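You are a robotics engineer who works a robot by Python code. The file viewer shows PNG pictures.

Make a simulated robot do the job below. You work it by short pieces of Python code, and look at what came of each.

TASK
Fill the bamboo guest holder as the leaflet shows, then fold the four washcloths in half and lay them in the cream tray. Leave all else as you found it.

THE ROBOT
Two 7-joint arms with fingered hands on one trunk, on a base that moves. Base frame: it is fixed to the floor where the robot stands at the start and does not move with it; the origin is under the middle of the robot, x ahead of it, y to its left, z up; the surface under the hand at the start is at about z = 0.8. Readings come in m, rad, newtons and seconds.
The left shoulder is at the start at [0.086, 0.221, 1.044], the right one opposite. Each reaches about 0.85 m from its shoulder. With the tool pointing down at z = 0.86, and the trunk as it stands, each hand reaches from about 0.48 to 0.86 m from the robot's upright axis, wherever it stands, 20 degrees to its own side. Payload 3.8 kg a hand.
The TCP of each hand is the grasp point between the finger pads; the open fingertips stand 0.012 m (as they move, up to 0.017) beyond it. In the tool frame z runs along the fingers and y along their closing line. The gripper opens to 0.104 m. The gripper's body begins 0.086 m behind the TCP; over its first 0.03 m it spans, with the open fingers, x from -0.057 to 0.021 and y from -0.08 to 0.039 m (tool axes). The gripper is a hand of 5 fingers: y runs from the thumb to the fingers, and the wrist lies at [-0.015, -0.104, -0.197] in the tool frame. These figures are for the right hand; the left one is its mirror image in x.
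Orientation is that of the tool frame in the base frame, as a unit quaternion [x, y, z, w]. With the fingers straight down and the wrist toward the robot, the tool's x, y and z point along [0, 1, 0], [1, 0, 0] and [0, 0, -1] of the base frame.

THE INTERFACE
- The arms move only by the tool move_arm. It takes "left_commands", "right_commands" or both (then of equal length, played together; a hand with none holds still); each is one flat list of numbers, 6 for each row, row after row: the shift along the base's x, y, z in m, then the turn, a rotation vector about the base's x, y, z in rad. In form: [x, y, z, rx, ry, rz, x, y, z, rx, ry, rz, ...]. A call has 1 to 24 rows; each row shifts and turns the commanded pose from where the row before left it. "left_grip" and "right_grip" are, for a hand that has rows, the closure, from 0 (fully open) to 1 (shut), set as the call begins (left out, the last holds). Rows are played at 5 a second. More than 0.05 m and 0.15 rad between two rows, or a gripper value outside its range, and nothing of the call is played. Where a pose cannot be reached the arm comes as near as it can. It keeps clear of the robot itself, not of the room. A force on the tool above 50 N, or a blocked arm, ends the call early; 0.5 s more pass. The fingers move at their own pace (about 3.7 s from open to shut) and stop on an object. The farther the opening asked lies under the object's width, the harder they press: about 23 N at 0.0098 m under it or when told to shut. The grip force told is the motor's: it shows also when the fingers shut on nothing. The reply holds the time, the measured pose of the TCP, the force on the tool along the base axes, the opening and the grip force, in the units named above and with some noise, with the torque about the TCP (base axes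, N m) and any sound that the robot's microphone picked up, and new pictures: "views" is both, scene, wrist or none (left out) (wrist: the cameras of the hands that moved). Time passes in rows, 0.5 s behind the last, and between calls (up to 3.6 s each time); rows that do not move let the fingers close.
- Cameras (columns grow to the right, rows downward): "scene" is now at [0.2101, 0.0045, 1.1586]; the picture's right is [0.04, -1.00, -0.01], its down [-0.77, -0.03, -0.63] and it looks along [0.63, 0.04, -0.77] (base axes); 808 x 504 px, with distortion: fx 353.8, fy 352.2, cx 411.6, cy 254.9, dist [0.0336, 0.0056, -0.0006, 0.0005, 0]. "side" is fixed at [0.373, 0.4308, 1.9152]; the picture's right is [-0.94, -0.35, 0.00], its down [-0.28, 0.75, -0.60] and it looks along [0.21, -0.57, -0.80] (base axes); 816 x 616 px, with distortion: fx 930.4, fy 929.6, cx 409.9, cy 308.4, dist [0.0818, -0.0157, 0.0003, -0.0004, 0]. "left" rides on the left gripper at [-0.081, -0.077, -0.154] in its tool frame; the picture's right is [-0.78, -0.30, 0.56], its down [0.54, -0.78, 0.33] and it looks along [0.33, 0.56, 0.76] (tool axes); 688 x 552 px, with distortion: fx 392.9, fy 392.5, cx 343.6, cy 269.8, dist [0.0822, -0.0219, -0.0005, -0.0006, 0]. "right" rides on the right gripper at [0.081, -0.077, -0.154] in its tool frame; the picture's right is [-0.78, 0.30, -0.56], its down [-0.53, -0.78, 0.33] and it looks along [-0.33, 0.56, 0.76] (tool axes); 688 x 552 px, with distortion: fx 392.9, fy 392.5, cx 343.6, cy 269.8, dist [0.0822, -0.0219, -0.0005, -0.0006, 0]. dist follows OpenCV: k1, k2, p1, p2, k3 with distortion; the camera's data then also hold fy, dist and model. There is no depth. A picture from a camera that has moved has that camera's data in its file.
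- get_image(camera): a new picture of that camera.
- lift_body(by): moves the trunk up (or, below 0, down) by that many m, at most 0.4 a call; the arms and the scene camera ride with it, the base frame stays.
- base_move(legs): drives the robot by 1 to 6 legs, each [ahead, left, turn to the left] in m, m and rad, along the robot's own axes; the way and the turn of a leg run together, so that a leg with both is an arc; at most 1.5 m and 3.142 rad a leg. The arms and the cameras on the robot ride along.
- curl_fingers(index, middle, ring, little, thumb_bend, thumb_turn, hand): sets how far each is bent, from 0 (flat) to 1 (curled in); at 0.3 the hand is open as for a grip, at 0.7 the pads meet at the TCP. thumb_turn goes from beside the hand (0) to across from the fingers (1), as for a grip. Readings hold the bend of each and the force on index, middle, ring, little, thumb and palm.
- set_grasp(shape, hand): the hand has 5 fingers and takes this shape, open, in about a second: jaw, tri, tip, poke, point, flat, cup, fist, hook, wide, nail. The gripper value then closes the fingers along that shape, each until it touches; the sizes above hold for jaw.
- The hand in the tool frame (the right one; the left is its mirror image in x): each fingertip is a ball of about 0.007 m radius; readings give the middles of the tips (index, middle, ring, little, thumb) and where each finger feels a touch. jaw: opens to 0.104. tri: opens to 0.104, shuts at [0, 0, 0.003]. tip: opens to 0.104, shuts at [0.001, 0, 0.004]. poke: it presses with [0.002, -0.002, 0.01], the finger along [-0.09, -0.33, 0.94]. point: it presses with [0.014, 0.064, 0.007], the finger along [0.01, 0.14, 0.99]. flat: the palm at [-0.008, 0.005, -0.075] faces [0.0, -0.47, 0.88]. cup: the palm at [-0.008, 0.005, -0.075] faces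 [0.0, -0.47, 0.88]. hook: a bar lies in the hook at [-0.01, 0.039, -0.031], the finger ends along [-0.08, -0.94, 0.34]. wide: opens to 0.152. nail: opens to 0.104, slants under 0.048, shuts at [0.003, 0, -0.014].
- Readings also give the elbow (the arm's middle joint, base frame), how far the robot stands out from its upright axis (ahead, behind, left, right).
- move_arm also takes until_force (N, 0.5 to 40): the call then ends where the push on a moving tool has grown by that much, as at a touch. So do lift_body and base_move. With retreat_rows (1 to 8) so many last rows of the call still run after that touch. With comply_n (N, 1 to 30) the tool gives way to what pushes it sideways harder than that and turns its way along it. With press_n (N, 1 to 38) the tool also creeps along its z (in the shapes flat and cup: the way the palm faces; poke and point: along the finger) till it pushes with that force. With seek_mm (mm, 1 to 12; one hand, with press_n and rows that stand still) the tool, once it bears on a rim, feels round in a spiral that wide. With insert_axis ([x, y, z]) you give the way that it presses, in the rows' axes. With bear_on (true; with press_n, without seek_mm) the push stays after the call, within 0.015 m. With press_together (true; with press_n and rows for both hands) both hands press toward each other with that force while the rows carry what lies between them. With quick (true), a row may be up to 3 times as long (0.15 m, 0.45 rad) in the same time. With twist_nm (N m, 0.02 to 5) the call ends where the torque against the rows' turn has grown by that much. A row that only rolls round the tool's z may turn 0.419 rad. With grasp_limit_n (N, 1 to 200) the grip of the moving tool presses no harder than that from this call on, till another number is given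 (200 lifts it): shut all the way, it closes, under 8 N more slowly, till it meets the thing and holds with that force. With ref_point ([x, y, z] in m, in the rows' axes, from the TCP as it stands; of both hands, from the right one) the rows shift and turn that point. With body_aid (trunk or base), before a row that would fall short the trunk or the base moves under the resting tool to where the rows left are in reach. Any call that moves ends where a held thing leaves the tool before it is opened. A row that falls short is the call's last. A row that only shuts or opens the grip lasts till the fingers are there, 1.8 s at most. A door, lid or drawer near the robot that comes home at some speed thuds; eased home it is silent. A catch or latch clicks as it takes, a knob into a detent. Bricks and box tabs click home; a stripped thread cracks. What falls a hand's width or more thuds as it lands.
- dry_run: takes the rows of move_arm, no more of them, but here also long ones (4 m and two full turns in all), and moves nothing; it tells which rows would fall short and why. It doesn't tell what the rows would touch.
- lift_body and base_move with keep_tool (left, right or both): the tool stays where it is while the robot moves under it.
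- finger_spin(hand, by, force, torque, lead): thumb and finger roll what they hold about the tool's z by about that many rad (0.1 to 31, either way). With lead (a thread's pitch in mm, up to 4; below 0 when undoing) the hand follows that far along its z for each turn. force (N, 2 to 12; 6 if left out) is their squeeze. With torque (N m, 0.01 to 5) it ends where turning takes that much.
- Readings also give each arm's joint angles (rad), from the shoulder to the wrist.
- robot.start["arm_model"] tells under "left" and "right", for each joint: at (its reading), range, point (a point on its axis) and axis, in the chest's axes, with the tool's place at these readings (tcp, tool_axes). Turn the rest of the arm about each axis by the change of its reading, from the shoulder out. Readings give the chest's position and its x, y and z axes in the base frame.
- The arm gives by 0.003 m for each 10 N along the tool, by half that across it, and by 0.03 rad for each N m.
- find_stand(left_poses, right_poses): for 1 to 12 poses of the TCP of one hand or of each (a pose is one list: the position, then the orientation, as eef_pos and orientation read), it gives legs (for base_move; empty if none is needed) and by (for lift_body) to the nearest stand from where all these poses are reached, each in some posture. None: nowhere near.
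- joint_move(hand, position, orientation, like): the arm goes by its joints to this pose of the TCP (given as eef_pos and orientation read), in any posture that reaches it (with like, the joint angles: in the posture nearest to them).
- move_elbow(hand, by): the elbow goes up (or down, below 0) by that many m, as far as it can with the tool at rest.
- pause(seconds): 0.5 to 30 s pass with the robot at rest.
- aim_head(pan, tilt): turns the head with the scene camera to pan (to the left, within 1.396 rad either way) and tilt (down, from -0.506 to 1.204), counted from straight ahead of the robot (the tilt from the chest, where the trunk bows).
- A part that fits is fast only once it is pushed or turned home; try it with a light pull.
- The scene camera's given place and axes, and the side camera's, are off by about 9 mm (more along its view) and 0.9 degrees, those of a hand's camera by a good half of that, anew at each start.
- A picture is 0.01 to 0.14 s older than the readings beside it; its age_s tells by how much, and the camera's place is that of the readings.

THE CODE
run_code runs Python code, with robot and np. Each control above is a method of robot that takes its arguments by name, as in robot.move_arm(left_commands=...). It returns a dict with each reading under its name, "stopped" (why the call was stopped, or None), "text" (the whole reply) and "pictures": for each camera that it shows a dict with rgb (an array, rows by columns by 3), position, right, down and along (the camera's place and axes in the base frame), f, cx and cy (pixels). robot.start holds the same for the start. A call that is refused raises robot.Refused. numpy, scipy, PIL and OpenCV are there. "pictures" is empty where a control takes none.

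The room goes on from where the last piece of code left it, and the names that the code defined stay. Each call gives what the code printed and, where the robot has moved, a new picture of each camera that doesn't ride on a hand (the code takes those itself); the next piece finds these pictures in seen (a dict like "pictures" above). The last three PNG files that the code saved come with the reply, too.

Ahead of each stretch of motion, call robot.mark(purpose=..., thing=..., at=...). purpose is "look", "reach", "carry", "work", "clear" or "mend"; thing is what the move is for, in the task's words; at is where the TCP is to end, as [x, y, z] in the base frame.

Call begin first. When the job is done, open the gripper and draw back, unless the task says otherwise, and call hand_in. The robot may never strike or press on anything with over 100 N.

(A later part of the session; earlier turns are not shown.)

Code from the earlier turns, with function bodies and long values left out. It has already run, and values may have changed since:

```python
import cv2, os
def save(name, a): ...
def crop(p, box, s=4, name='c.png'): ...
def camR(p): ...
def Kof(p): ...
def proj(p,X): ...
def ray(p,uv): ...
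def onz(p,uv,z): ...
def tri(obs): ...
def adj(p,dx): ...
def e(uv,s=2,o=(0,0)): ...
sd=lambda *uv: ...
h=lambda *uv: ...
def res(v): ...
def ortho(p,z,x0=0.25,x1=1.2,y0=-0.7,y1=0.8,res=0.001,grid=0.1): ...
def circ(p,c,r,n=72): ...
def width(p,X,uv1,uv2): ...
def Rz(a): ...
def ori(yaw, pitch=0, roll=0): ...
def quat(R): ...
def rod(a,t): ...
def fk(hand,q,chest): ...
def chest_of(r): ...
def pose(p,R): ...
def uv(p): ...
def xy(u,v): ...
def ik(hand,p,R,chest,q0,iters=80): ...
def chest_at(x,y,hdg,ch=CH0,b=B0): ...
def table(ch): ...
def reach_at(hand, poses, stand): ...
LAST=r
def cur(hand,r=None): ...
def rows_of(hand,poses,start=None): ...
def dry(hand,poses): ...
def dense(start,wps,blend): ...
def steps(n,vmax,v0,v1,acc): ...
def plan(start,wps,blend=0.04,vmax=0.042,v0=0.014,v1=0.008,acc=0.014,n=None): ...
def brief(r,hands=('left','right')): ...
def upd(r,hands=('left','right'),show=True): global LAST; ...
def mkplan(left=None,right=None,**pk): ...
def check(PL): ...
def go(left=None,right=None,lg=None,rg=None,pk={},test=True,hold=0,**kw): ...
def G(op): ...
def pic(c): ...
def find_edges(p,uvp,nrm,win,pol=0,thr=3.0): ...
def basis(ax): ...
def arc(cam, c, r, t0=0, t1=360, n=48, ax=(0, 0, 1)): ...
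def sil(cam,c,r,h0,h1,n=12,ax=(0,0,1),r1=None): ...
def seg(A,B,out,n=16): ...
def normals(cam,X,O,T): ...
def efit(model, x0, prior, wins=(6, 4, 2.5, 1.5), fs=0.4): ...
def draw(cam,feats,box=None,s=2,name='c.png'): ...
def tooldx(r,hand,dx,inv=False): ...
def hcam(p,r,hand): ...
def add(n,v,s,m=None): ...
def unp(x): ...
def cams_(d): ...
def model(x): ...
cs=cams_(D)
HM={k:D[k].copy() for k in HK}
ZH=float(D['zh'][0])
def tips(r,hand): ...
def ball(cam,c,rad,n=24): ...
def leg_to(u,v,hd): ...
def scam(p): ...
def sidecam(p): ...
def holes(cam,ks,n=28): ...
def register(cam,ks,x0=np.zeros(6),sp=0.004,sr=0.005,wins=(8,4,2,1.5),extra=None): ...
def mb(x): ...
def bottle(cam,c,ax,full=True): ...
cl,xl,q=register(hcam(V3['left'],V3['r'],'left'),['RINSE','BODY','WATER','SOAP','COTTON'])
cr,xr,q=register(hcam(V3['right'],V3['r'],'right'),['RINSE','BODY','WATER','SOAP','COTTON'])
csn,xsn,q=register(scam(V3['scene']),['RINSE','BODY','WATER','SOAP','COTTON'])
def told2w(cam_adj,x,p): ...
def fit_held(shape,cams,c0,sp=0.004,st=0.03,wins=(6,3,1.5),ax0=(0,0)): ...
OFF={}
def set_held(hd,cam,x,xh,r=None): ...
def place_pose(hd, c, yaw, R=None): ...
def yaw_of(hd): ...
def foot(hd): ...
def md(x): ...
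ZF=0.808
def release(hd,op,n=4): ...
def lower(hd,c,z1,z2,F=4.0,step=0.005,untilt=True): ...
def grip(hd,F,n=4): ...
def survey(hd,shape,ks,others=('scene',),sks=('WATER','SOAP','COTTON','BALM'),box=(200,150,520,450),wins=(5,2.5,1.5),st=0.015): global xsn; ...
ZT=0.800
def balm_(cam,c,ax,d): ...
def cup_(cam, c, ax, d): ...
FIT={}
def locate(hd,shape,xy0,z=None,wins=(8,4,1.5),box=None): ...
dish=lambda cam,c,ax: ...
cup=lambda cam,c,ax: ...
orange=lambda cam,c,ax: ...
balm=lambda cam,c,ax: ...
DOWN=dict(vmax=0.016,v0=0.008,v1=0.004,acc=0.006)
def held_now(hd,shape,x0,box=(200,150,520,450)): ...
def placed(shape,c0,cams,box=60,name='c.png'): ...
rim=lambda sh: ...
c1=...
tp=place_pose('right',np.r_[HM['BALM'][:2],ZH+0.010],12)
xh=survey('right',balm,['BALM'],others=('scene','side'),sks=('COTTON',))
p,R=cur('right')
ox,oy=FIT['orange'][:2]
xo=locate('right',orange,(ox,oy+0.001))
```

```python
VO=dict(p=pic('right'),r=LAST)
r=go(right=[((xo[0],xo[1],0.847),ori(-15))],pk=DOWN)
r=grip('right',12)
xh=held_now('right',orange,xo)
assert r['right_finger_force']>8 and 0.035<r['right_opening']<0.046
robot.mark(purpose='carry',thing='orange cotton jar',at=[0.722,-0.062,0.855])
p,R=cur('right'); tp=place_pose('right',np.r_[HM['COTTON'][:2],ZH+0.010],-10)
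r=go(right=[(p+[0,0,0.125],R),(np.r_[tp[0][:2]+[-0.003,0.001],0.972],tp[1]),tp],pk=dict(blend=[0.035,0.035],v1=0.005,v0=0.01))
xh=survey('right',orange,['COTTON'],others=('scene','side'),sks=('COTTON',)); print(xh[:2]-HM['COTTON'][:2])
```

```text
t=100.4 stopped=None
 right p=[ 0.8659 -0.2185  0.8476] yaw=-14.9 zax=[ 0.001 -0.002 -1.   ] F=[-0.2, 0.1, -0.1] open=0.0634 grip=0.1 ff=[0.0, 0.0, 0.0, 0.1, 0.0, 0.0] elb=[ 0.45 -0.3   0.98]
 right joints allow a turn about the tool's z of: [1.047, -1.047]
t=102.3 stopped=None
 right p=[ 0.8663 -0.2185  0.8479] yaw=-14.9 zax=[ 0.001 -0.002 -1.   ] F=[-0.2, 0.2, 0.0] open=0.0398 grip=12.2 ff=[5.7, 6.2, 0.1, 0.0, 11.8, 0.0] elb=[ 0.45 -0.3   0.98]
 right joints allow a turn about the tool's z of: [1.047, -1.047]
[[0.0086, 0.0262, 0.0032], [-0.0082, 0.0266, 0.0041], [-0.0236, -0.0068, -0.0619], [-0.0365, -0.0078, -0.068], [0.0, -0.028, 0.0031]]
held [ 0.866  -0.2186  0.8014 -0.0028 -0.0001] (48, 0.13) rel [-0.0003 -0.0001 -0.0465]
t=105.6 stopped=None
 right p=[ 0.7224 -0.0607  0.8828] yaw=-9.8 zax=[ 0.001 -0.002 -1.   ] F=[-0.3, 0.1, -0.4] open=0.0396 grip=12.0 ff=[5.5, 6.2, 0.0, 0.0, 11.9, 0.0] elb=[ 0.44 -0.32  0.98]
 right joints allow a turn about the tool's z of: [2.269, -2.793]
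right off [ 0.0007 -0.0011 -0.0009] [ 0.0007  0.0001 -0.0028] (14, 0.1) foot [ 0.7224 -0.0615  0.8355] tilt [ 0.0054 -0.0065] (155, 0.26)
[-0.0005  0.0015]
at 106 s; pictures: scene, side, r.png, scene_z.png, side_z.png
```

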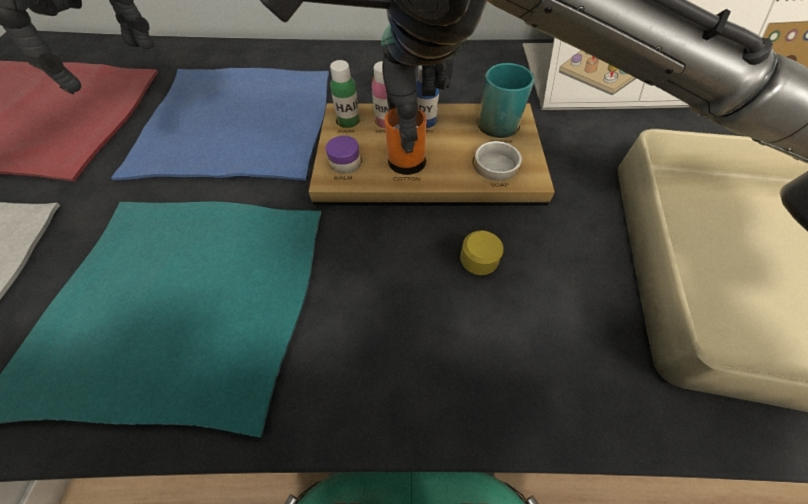

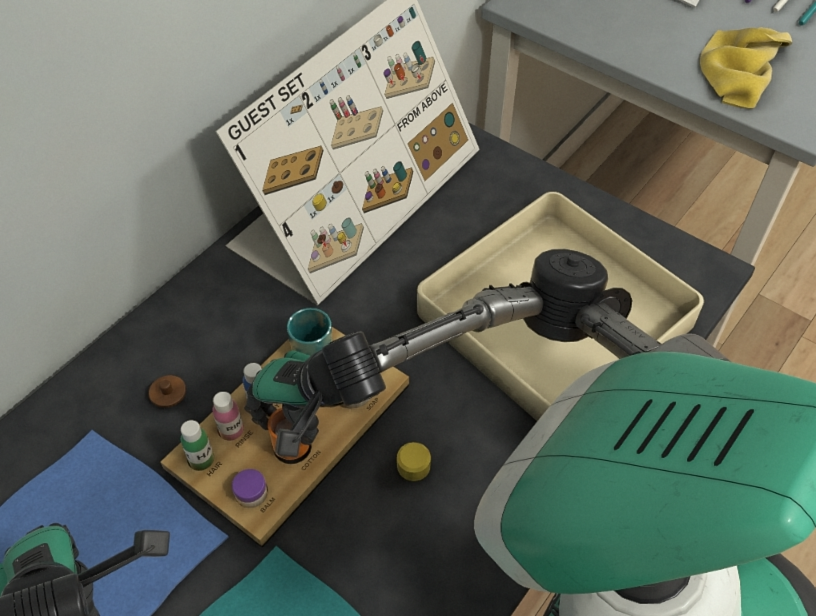

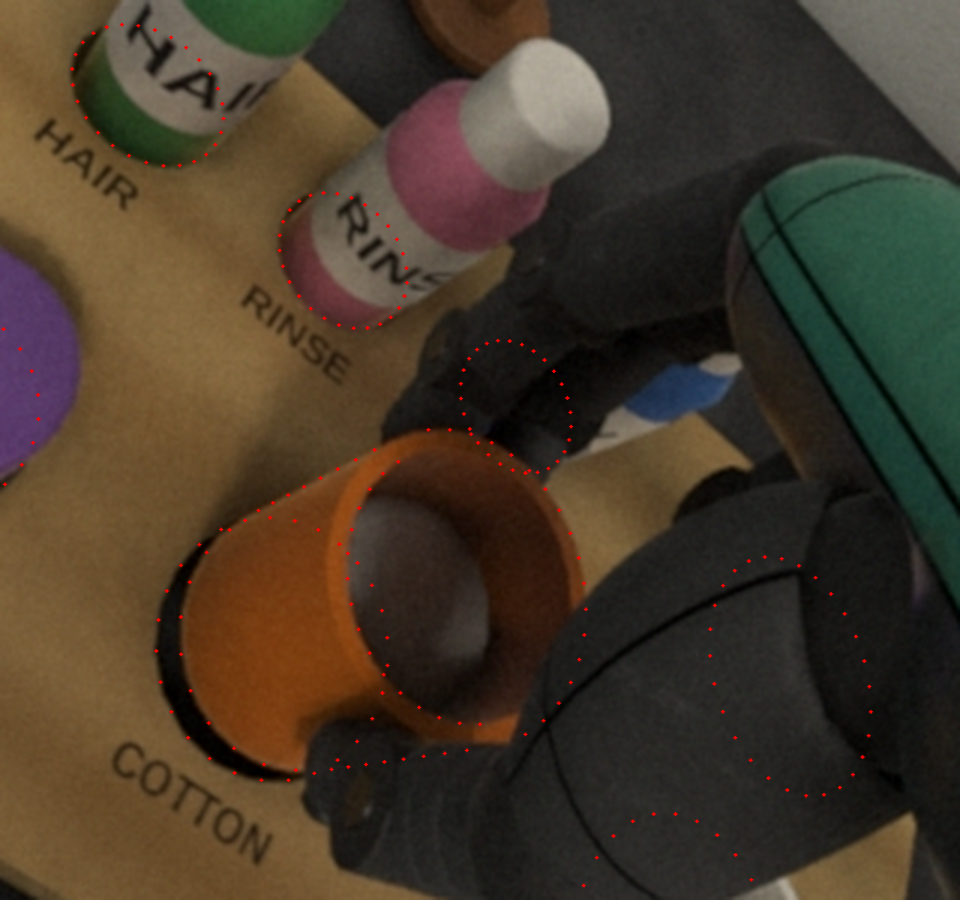

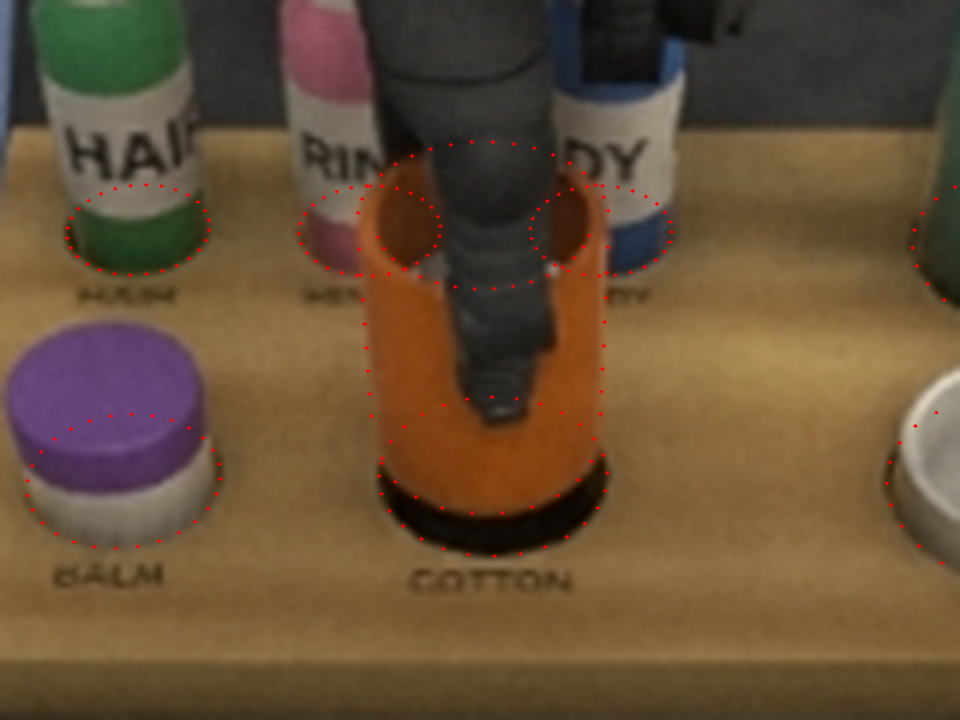

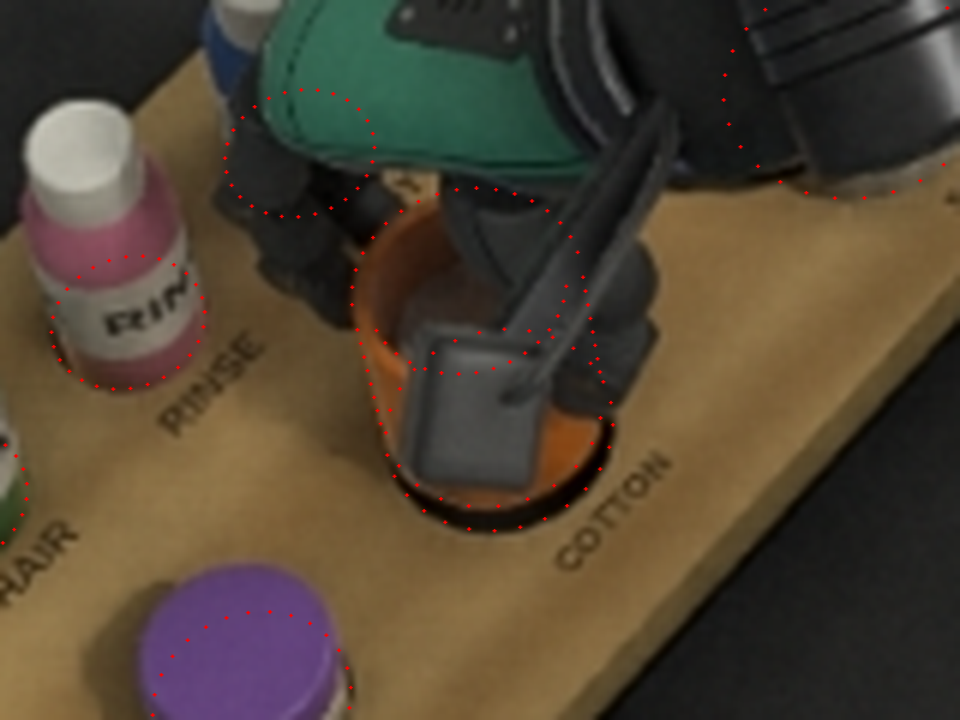

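```python
r=lower('right',HM['COTTON'][:2]+[-0.0002,0.0002],ZH+0.006,ZF-0.005,F=3.5,step=0.0045,untilt=False)
def soap_(cam,c,ax,d):
    c=np.array(c); ax=np.array(ax)/np.linalg.norm(ax)
    return [(cam,arc(cam,c+d[0]*ax,d[2],125,235,12,ax),-1),(cam,sil(cam,c,d[1],0.005,d[0]-0.005,6,ax),-1),(cam,arc(cam,c+d[3]*ax,d[1],-80,80,14,ax),-1)]
x0=np.array([0.5676,-0.1036,0.029,0.0219,0.0195,0.001])
x,q=efit(lambda x:sum([soap_(c,[x[0],x[1],ZT],[0,0,1],x[2:]) for c in (cs[0],cs[4],cs[5],cs[6],csn,c1)],[]),x0,lambda x:(x-x0)/0.01,wins=(4,2.5,1.5)); print('soap',x,q); FIT['soap']=x
def lid_(cam,c,ax,d):
    # d: disc top height, disc radius, knob top height, knob radius
    c=np.array(c); ax=np.array(ax)/np.linalg.norm(ax)
    return [(cam,arc(cam,c+d[0]*ax,d[1],95,265,18,ax),-1),(cam,arc(cam,c+d[4]*ax,d[1],-85,85,18,ax),-1),(cam,arc(cam,c+d[2]*ax,d[3],100,260,8,ax),0),(cam,sil(cam,c,d[3],d[0]+.002,d[2]-.002,5,ax),0),(cam,arc(cam,c+d[0]*ax,d[3],-70,70,7,ax),1)]
co=adj(hcam(VO['p'],VO['r'],'right'),np.r_[FIT['orange'][:2]-xo[:2],ZT-xo[2],0,0,0])
x0=np.array([0.926,-0.089,0.011,0.0245,0.029,0.007,0.008])
x,q=efit(lambda x:sum([lid_(c,[x[0],x[1],ZT],[0,0,1],x[2:]) for c in (cs[0],cl,cr,csn,co,cs[6])],[]),x0,lambda x:(x-x0)/0.01,wins=(4,2.5,1.5)); print('lid',x,q); FIT['lid']=x
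def tiles(items,name='c.png',sz=420,nc=3):
    ims=[]
    for cam,F in items:
        u=np.vstack([proj(cam,f[1][0]) for f in F]); m=(u.max(0)+u.min(0))/2; w=int((u.max(0)-u.min(0)).max()*0.7)
        ims.append(cv2.resize(draw(cam,[f[1] for f in F],(m[0]-w,m[1]-w,m[0]+w,m[1]+w),max(2,int(sz/(2*w))),None),(sz,sz)))
    while len(ims)%nc: ims.append(ims[0]*0)
    save(name,np.vstack([np.hstack(ims[i:i+nc]) for i in range(0,len(ims),nc)]))
soap=lambda cam,c,ax:soap_(cam,c,ax,FIT['soap'][2:]); lid=lambda cam,c,ax:lid_(cam,c,ax,FIT['lid'][2:])
tiles([(c,lid(c,[*FIT['lid'][:2],ZT],[0,0,1])) for c in (cl,cr,csn,co,cs[6])]+[(c1,soap(c1,[*FIT['soap'][:2],ZT],[0,0,1]))])
```

```text
t=107.9 stopped=stopped in row 8 (right hand): the force on the tool changed by as much as was asked; the commanded pose now lies on the row's line, as far along as the tool got
 right p=[ 0.7228 -0.0624  0.855 ] yaw=-9.8 zax=[ 0.001 -0.002 -1.   ] F=[-0.1, 0.3, 0.4] open=0.0382 grip=12.0 ff=[6.6, 6.3, 0.0, 0.0, 11.9, 0.0] elb=[ 0.44 -0.32  0.96]
 right joints allow a turn about the tool's z of: [2.443, -2.793] | stopped in row 8 (right hand): the force on the tool changed by as much as was asked; the commanded pose now lies on the row's line, as far along as the tool got
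foot [ 0.7228 -0.0632  0.8077]
soap [ 0.5677 -0.1036  0.0268  0.022   0.0218  0.0027] (227, 0.14)
lid [ 0.9258 -0.088   0.0128  0.0244  0.0284  0.0077  0.0074] (327, 0.19)
at 108 s; pictures: scene, side, c.png
```

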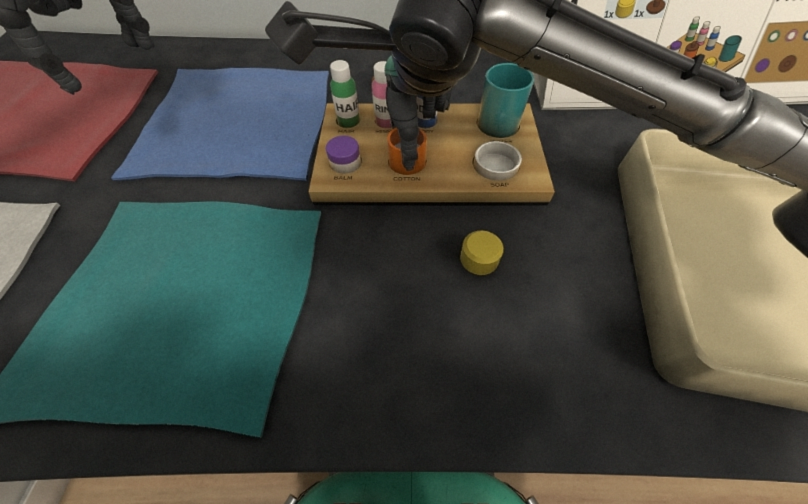

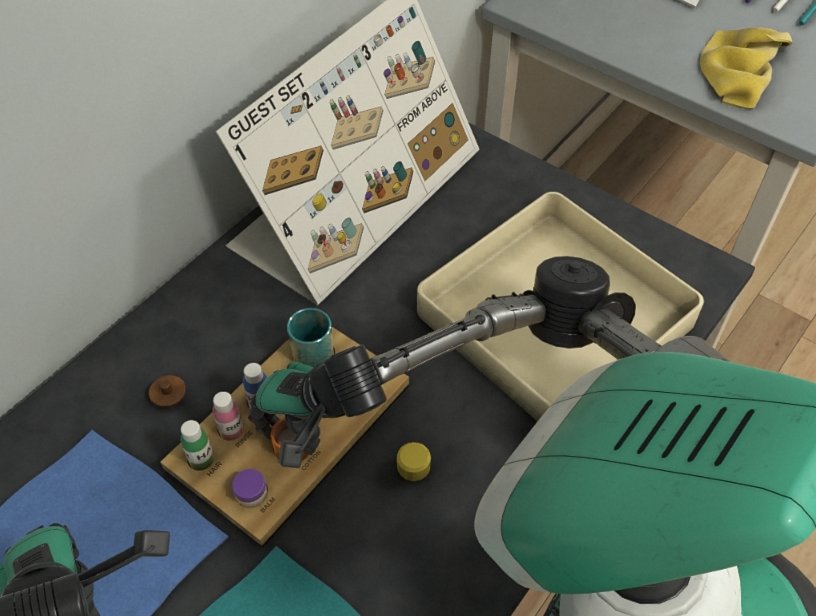

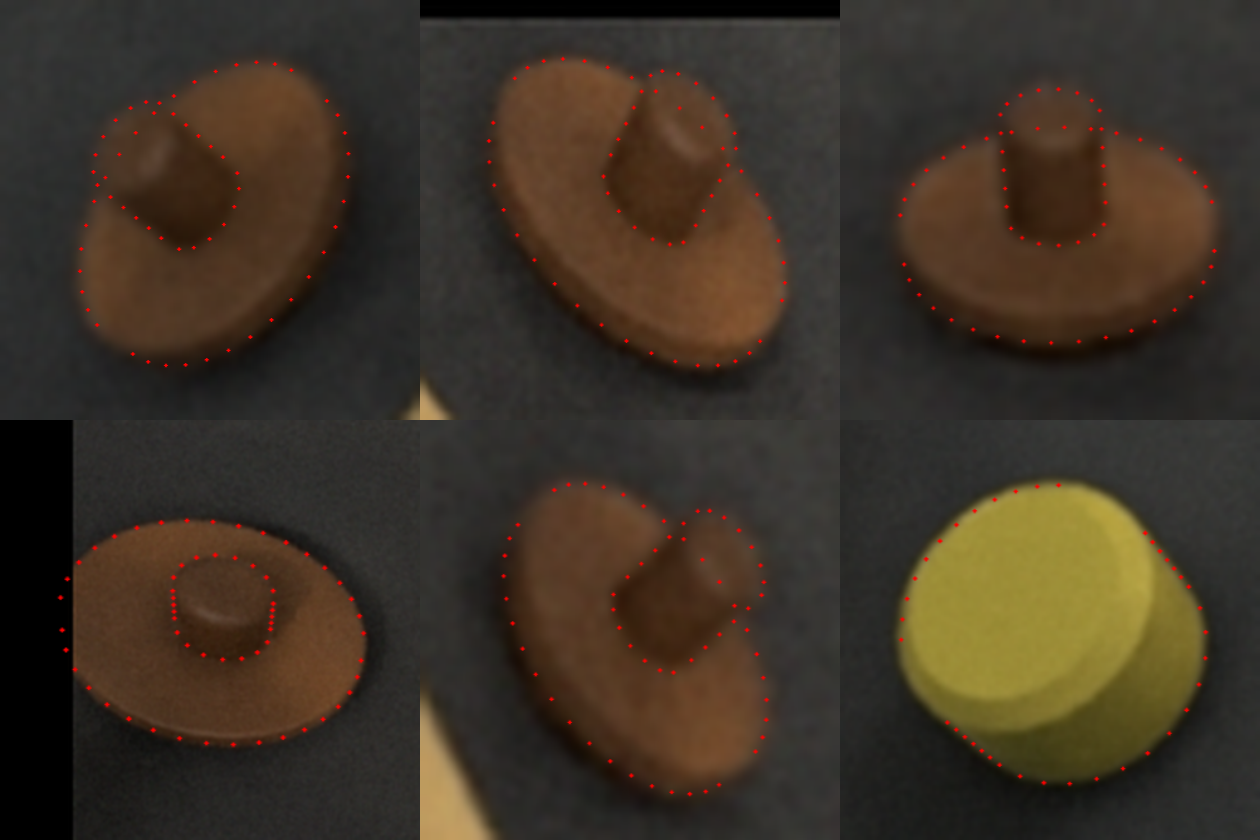

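```python
robot.mark(purpose='clear',thing='orange cotton jar',at=[0.72,-0.062,0.905])
r=release('right',0.055,3)
p,R=cur('right'); sx,sy=FIT['soap'][:2]
wp=[(p+[-0.002,0,0.055],ori(-12)),((sx,sy,0.90),ori(-60)),((sx,sy,0.87),ori(-60))]
print(check(mkplan(right=wp+[((sx,sy,0.825),ori(-60)),((sx,sy,0.88),ori(-60)),((0.685,-0.171,0.885),ori(-85)),((0.685,-0.171,0.845),ori(-85))],blend=0.01)))
```

```text
t=109.7 stopped=None
 right p=[ 0.7229 -0.0625  0.8547] yaw=-9.8 zax=[ 0.001 -0.002 -1.   ] F=[-0.4, 0.3, 0.1] open=0.0549 grip=0.0 ff=[0.1, 0.0, 0.0, 0.0, 0.0, 0.0] elb=[ 0.44 -0.32  0.96]
 right joints allow a turn about the tool's z of: [2.443, -2.793]
every row is in reach
at 110 s; pictures: scene, side
```

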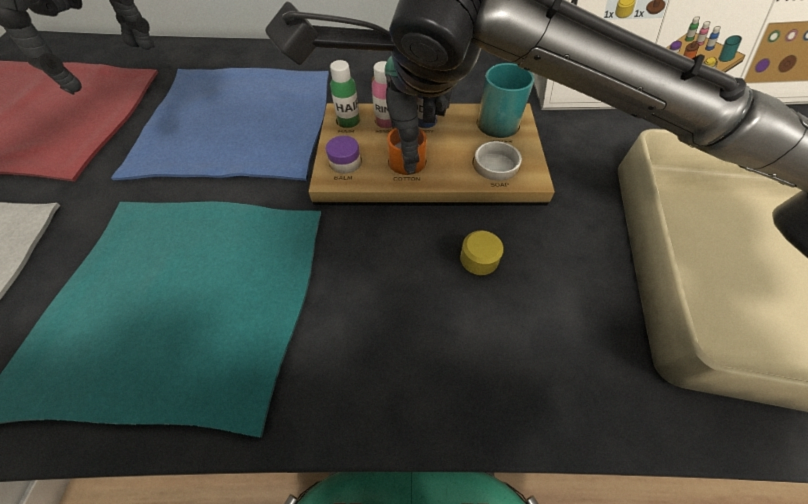

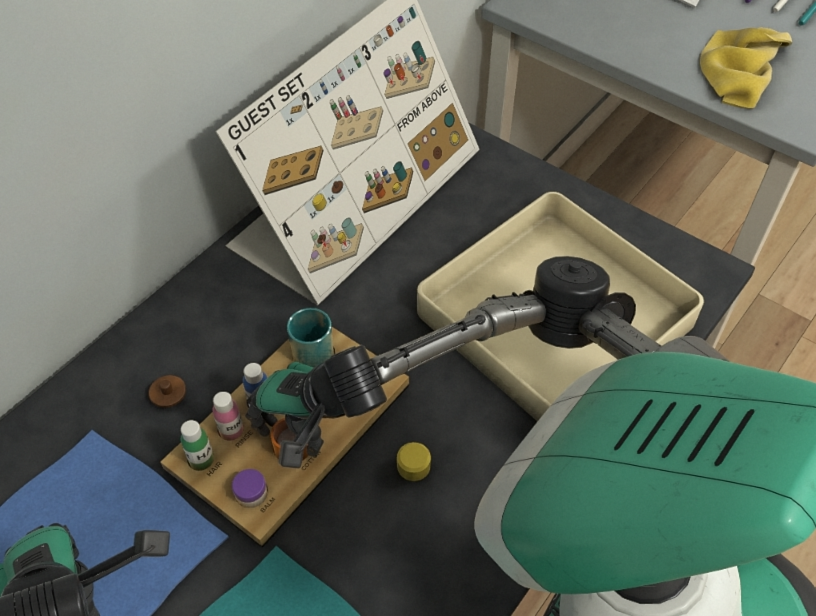

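```python
robot.mark(purpose='reach',thing='yellow soap',at=[sx,sy,0.827])
r=go(right=wp,rg=G(0.06),pk=dict(blend=[0.02,0.02],v0=0.012))
xs_=locate('right',soap,(sx,sy+0.001))
assert np.linalg.norm(xs_[:2]-[sx,sy])<0.006
r=go(right=[((xs_[0],xs_[1],xs_[2]+0.0255),ori(-60))],pk=DOWN)
r=grip('right',9)
xh=held_now('right',soap,xs_)
```

```text
t=112.8 stopped=None
 right p=[ 0.5674 -0.1034  0.8694] yaw=-60.0 zax=[-0.001 -0.004 -1.   ] F=[-0.7, 0.6, -0.1] open=0.0597 grip=0.1 ff=[0.1, 0.0, 0.1, 0.0, 0.0, 0.0] elb=[ 0.42 -0.34  1.11]
 right joints allow a turn about the tool's z of: [0.698, -5.236]
told [ 0.5656 -0.1038  0.7993] (38, 0.08)
t=114.1 stopped=None
 right p=[ 0.5653 -0.1041  0.8254] yaw=-59.9 zax=[-0.001 -0.002 -1.   ] F=[-0.3, 0.4, 0.1] open=0.0597 grip=0.0 ff=[0.1, 0.0, 0.0, 0.0, 0.1, 0.1] elb=[ 0.43 -0.33  1.12]
 right joints allow a turn about the tool's z of: [1.222, -5.236]
t=116.2 stopped=None
 right p=[ 0.5655 -0.104   0.8251] yaw=-59.9 zax=[-0.001 -0.002 -1.   ] F=[-0.4, 0.2, 0.2] open=0.0343 grip=9.1 ff=[4.6, 4.5, 0.0, 0.1, 9.0, 0.0] elb=[ 0.43 -0.33  1.12]
 right joints allow a turn about the tool's z of: [1.222, -5.236]
[[0.0098, 0.0241, 0.0036], [-0.0086, 0.0238, 0.0035], [-0.0238, -0.0071, -0.0623], [-0.0363, -0.0066, -0.0676], [-0.0005, -0.028, 0.0027]]
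held [ 0.565  -0.1035  0.7993  0.0026  0.0004] (32, 0.14) rel [-0.0005  0.0005 -0.0258]
at 116 s; pictures: scene, side, r.png
```

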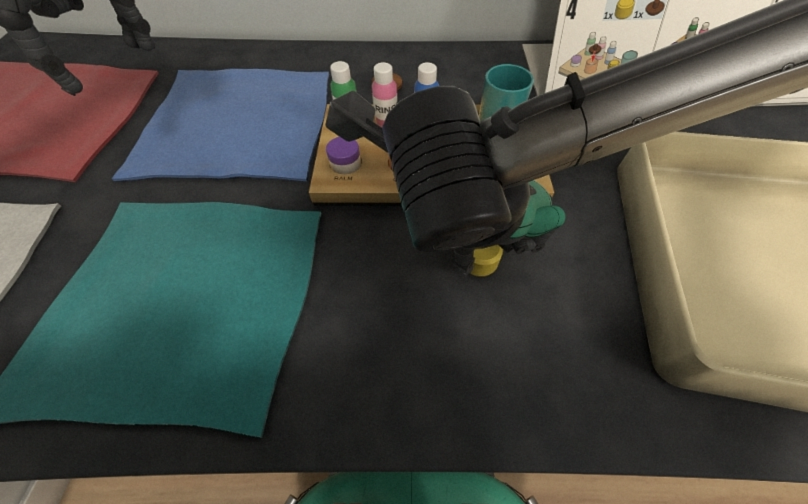

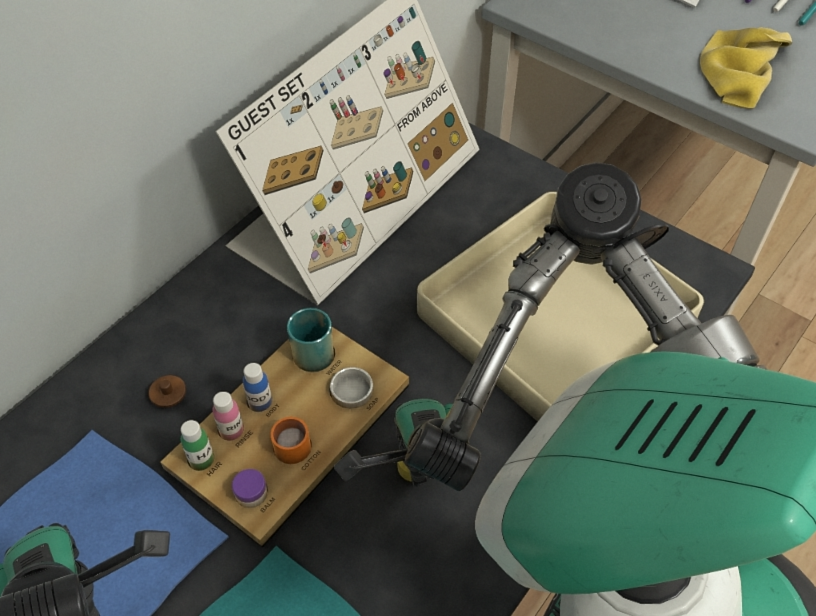

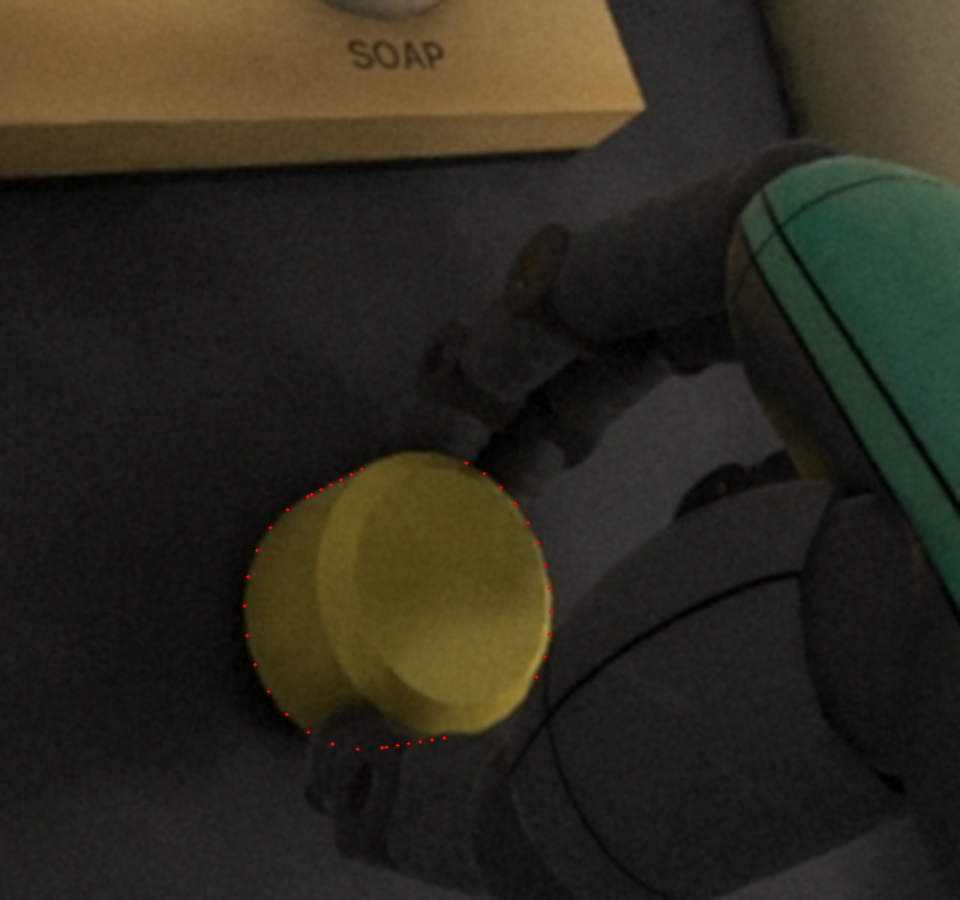

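```python
OFF['right']=(np.r_[FIT['soap'][:2],ZT]-xs_,np.zeros(3))
robot.mark(purpose='carry',thing='yellow soap',at=[0.683,-0.172,0.848])
p,R=cur('right'); tp=place_pose('right',np.r_[HM['SOAP'][:2],0.846],-85)
r=go(right=[(p+[0.003,-0.002,0.06],ori(-66)),(tp[0]+[-0.008,0.003,0.02],tp[1]),tp],pk=dict(blend=[0.03,0.018],v1=0.005,v0=0.01))
cam=hcam(pic('right'),LAST,'right')
x0=np.r_[HM['SOAP'][:2],ZF]-OFF['right'][0]
x,q=efit(lambda x:[(cam,arc(cam,x+[0,0,0.0278],0.0257,-60,60,14),1),(cam,arc(cam,x+[0,0,0.0278],0.029,-80,80,14),-1)],x0,lambda x:(x-x0)/np.array([.003,.003,.0007]),wins=(4,2,1.5))
print('dish told',x,q,'soap told',foot('right')-OFF['right'][0])
_=draw(cam,[arc(cam,x+[0,0,0.0278],0.0257),arc(cam,x+[0,0,0.0278],0.029)]+[f[1] for f in soap(cam,foot('right')-OFF['right'][0],[0,0,1])],(130,130,520,480),3,'r.png')
```

```text
t=118.8 stopped=None
 right p=[ 0.683  -0.1717  0.8705] yaw=-85.4 zax=[ 0.002  0.    -1.   ] F=[-0.1, 0.3, -0.5] open=0.0343 grip=8.6 ff=[4.4, 4.6, 0.0, 0.0, 9.1, 0.0] elb=[ 0.44 -0.3   1.15]
 right joints allow a turn about the tool's z of: [0.873, -4.887]
dish told [ 0.6821 -0.172   0.8074] (23, 0.14) soap told [ 0.6829 -0.171   0.8447]
at 119 s; pictures: scene, side, r.png
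```

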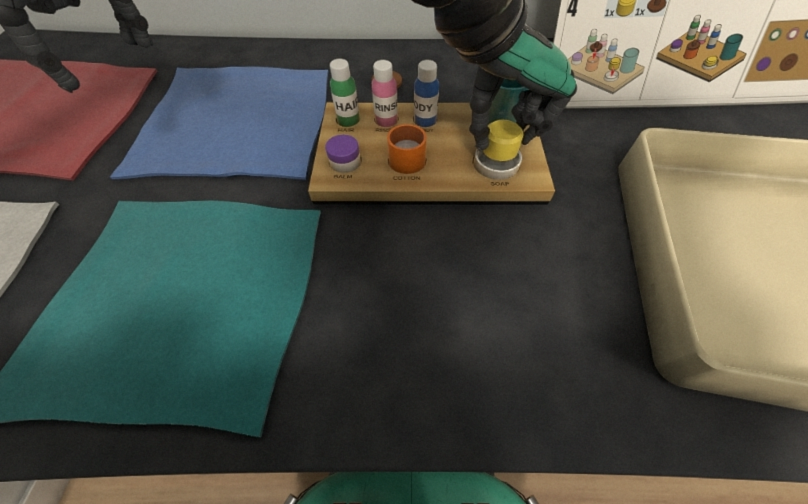

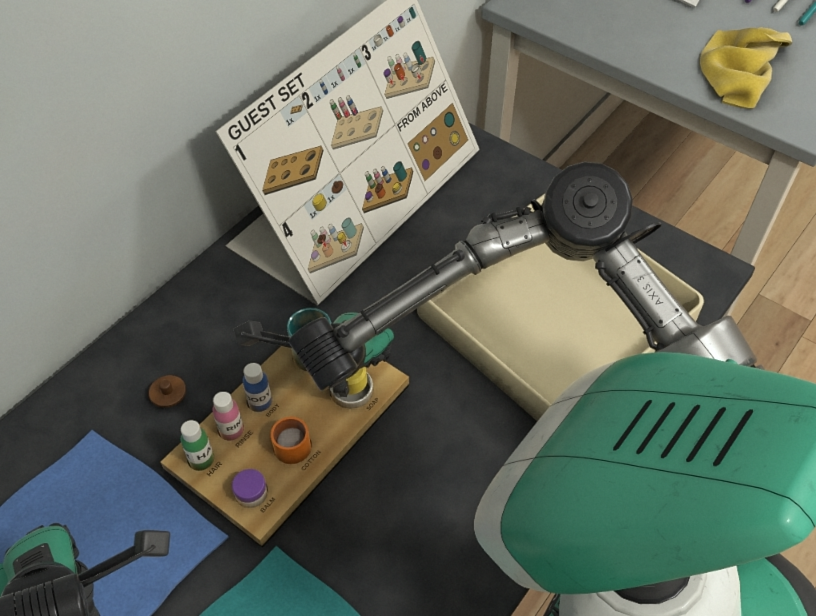

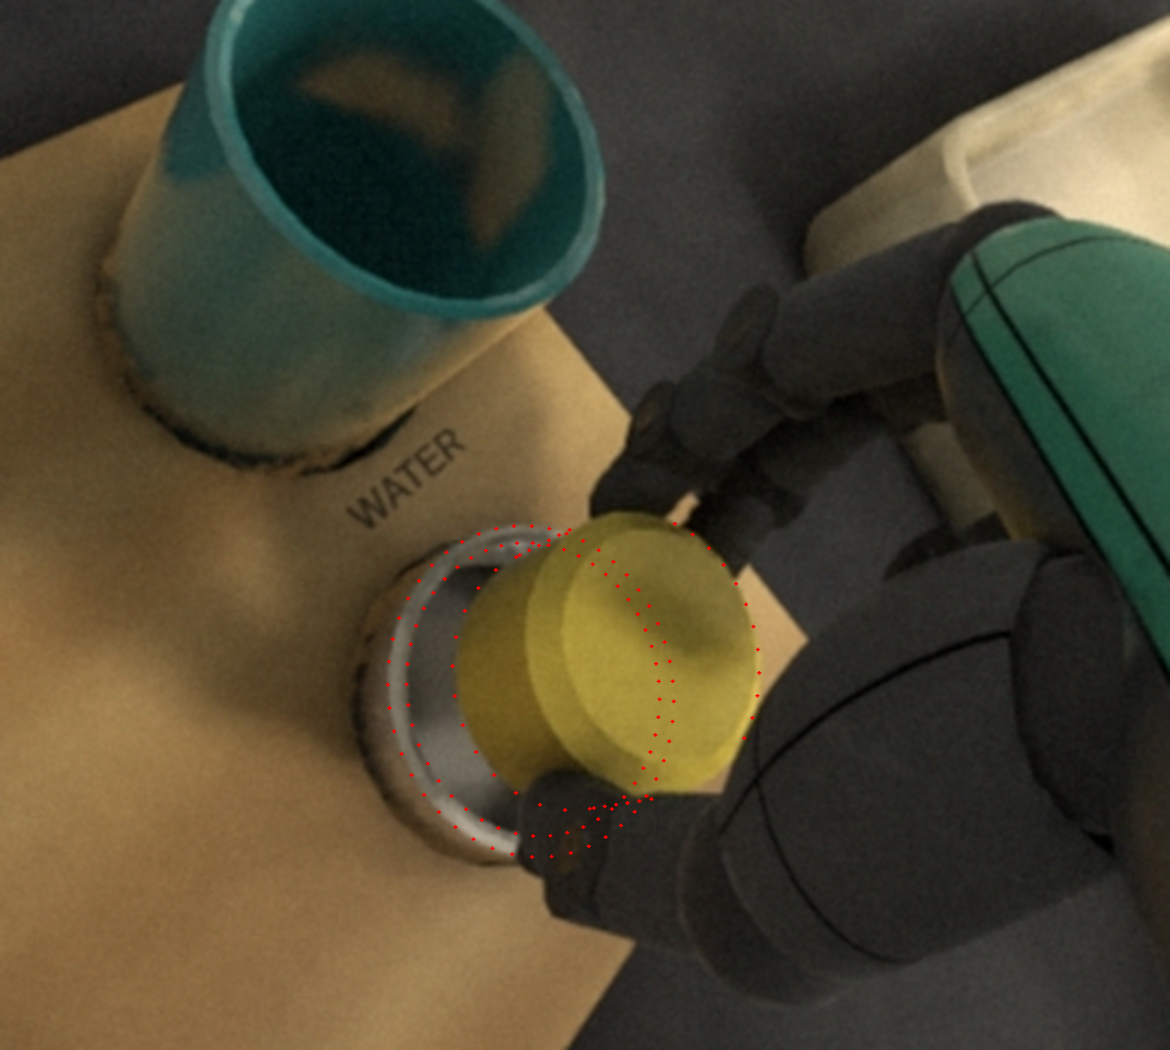

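```python
r=lower('right',x[:2]+OFF['right'][0][:2],0.841,0.812,F=2.5,step=0.0045,untilt=False)
if foot('right')[2]<0.831:
    robot.mark(purpose='clear',thing='yellow soap',at=[0.60,-0.22,0.93])
    r=release('right',0.056,3)
crop(pic('right'),(130,130,520,480),3,'r.png')
```

```text
t=120.6 stopped=stopped in row 6 (right hand): the force on the tool changed by as much as was asked; the commanded pose now lies on the row's line, as far along as the tool got
 right p=[ 0.6826 -0.1728  0.8522] yaw=-85.4 zax=[ 0.002  0.    -1.   ] F=[-0.2, 0.1, -0.3] open=0.0362 grip=9.3 ff=[4.7, 4.7, 0.1, 0.1, 9.2, 0.0] elb=[ 0.44 -0.3   1.14]
 right joints allow a turn about the tool's z of: [0.873, -4.887] | stopped in row 6 (right hand): the force on the tool changed by as much as was asked; the commanded pose now lies on the row's line, as far along as the tool got
foot [ 0.6846 -0.1719  0.8271]
t=122.3 stopped=None
 right p=[ 0.6819 -0.1724  0.852 ] yaw=-85.4 zax=[ 0.002  0.    -1.   ] F=[-0.3, 0.0, 0.2] open=0.0561 grip=0.0 ff=[0.1, 0.0, 0.0, 0.0, 0.0, 0.0] elb=[ 0.44 -0.3   1.14]
 right joints allow a turn about the tool's z of: [0.873, -4.887]
at 122 s; pictures: scene, side, r.png
```

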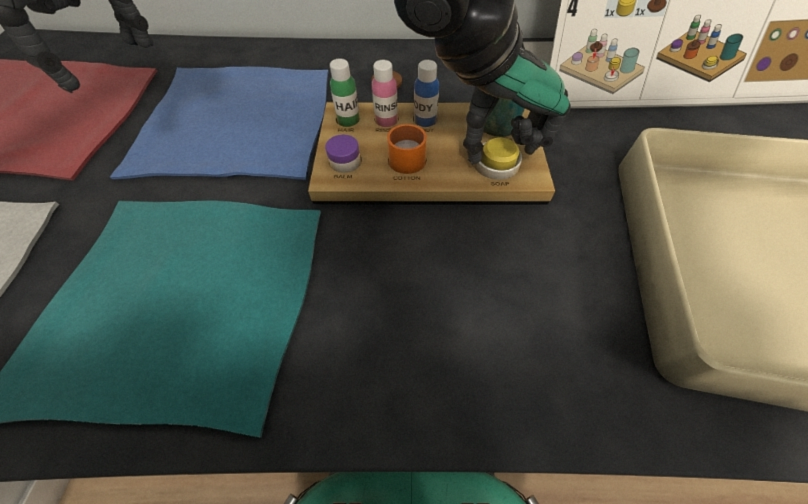

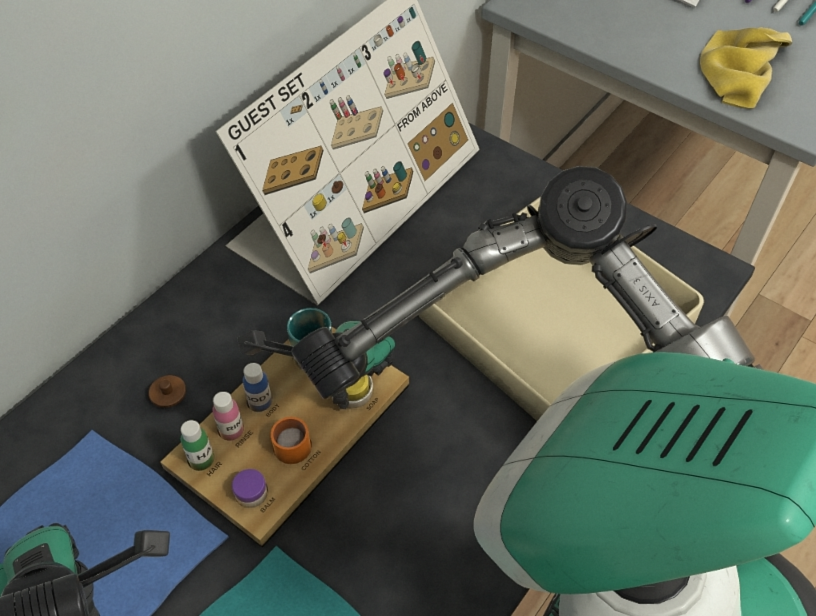

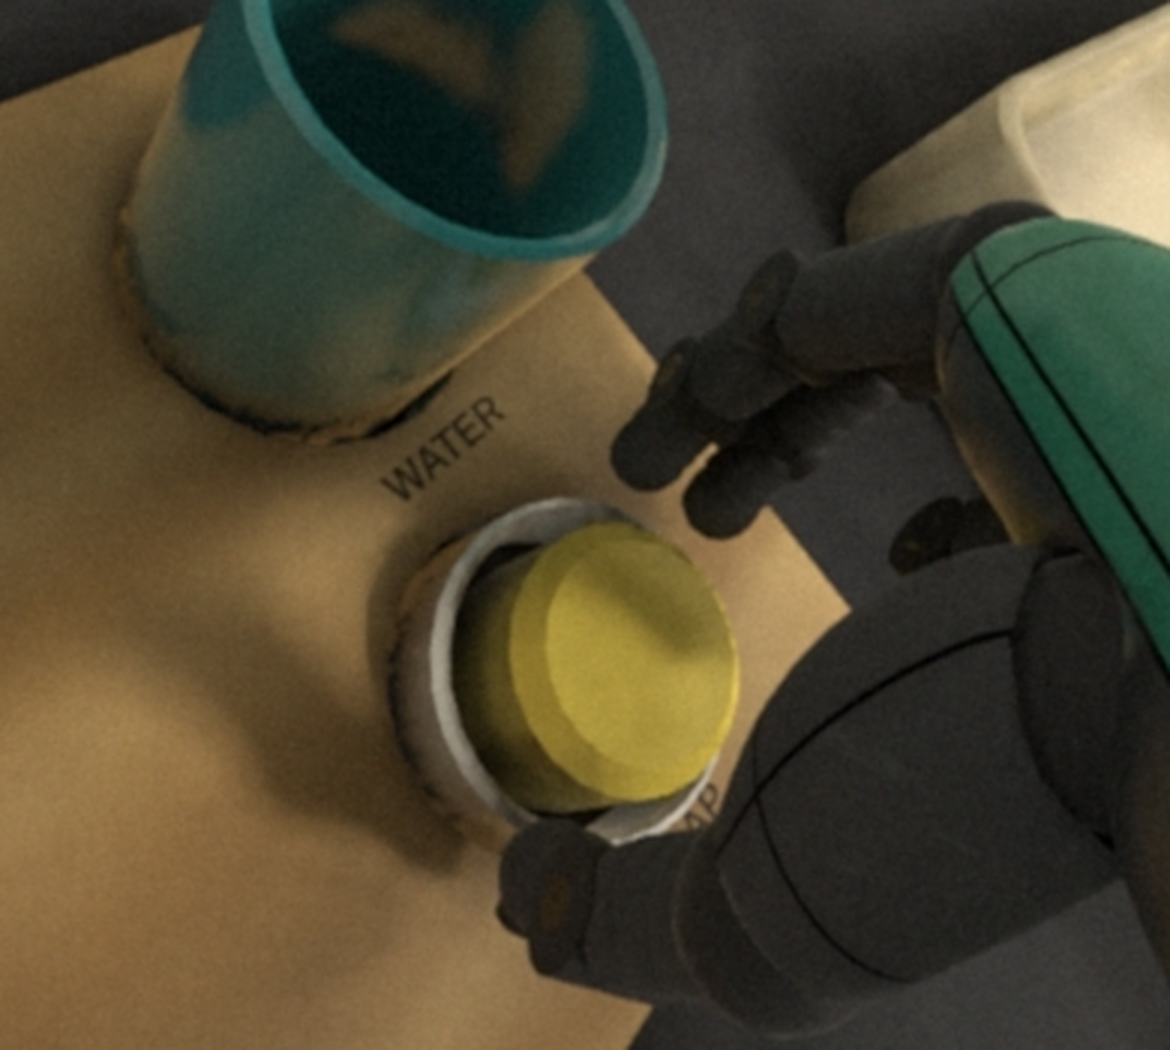

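```python
p,R=cur('right'); lx,ly=FIT['lid'][:2]
r=go(right=[(p+[-0.008,0,0.065],ori(-84)),((0.55,-0.25,0.93),ori(-5))],pk=dict(blend=[0.035],v0=0.012))
robot.mark(purpose='reach',thing='lid of the cotton jar',at=[lx,ly,0.827])
r=go(left=[((lx+0.001,ly+0.005,0.94),ori(-33)),((lx+0.0015,ly-0.002,0.865),ori(-33))],lg=G(0.034),pk=dict(blend=[0.04]))
xl_=locate('left',lid,(lx+0.0015,ly-0.002),ZT-0.0015,box=(150,100,600,500))
```

```text
t=126.1 stopped=None
 right p=[ 0.5505 -0.2508  0.9301] yaw=-4.9 zax=[ 0.001 -0.001 -1.   ] F=[-0.1, 0.3, 0.0] open=0.0561 grip=0.0 ff=[0.0, 0.0, 0.1, 0.0, 0.0, 0.1] elb=[ 0.18 -0.44  1.07]
 right joints allow a turn about the tool's z of: [2.443, -3.665]
t=128.9 stopped=None
 left p=[ 0.9271 -0.0906  0.8647] yaw=-33.3 zax=[ 0.004  0.    -1.   ] F=[0.1, -0.5, 0.1] open=0.0347 grip=0.1 ff=[0.0, 0.0, 0.0, 0.1, 0.0, 0.1] elb=[0.63 0.22 1.02]
 left joints allow a turn about the tool's z of: [0.524, -0.873]
told [ 0.9274 -0.0894  0.8009] (45, 0.2)
at 129 s; pictures: scene, side, l.png
```

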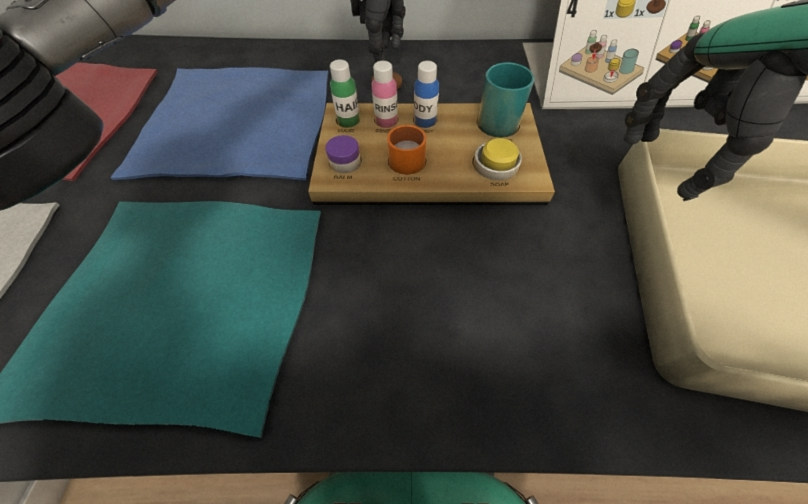

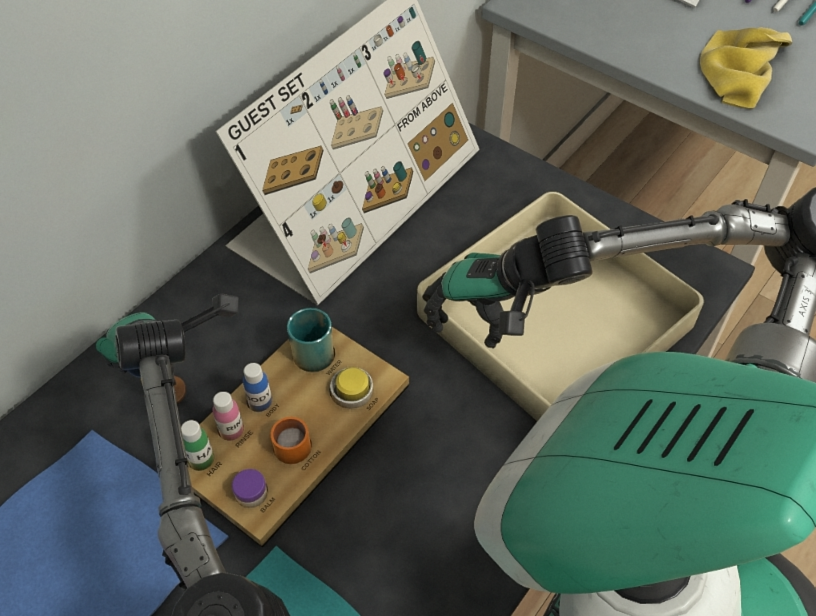

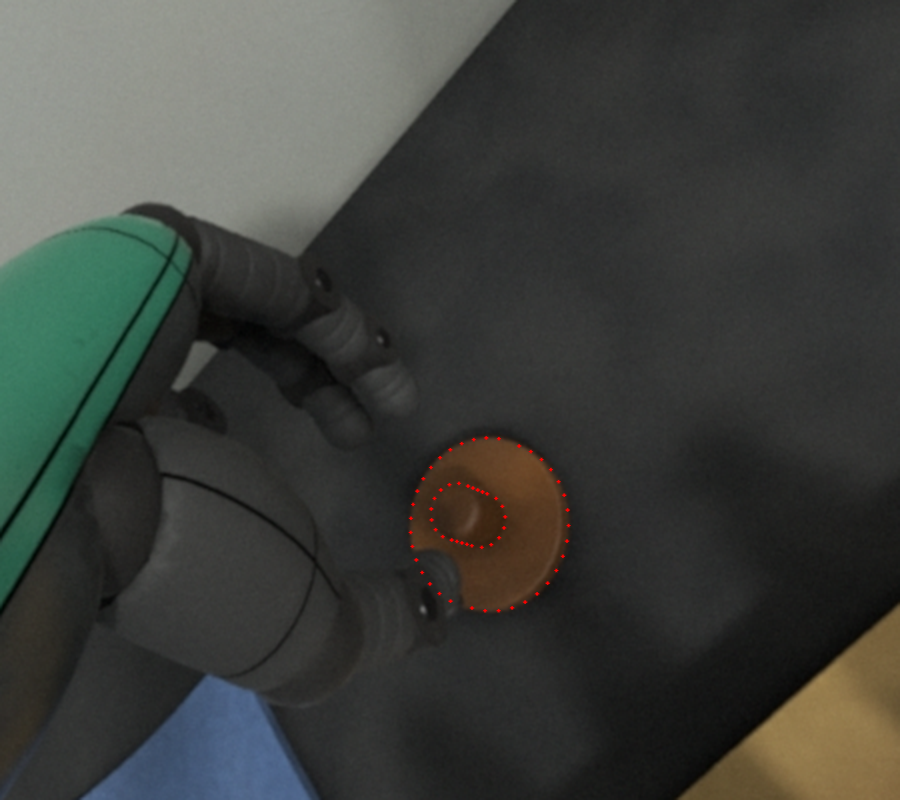

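```python
R=ori(-33)
ps=[((xl_[0],xl_[1],z),R) for z in (0.856,0.846,0.838,0.833,0.829,0.8265)]
r=upd(robot.move_arm(left_commands=rows_of('left',ps),left_grip=G(0.028),until_force=2.0),['left'])
print(r['left_fingertips'])
crop(pic('left'),(250,200,480,430),4,'l.png')
```

```text
t=131.2 stopped=stopped in row 6 (left hand): the force on the tool changed by as much as was asked; the commanded pose now lies on the row's line, as far along as the tool got
 left p=[ 0.9273 -0.0895  0.8297] yaw=-32.8 zax=[-0.004  0.003 -1.   ] F=[0.2, 0.0, 0.0] open=0.0274 grip=0.0 ff=[0.0, 0.0, 0.0, 0.0, 0.0, 0.1] elb=[0.63 0.22 1.01]
 left joints allow a turn about the tool's z of: [0.524, -0.873] | stopped in row 6 (left hand): the force on the tool changed by as much as was asked; the commanded pose now lies on the row's line, as far along as the tool got
[[-0.0096, 0.0204, 0.0043], [0.0094, 0.0206, 0.0044], [0.0243, -0.0072, -0.055], [0.0358, -0.008, -0.0621], [0.0011, -0.0223, 0.0028]]
at 131 s; pictures: scene, side, l.png
```

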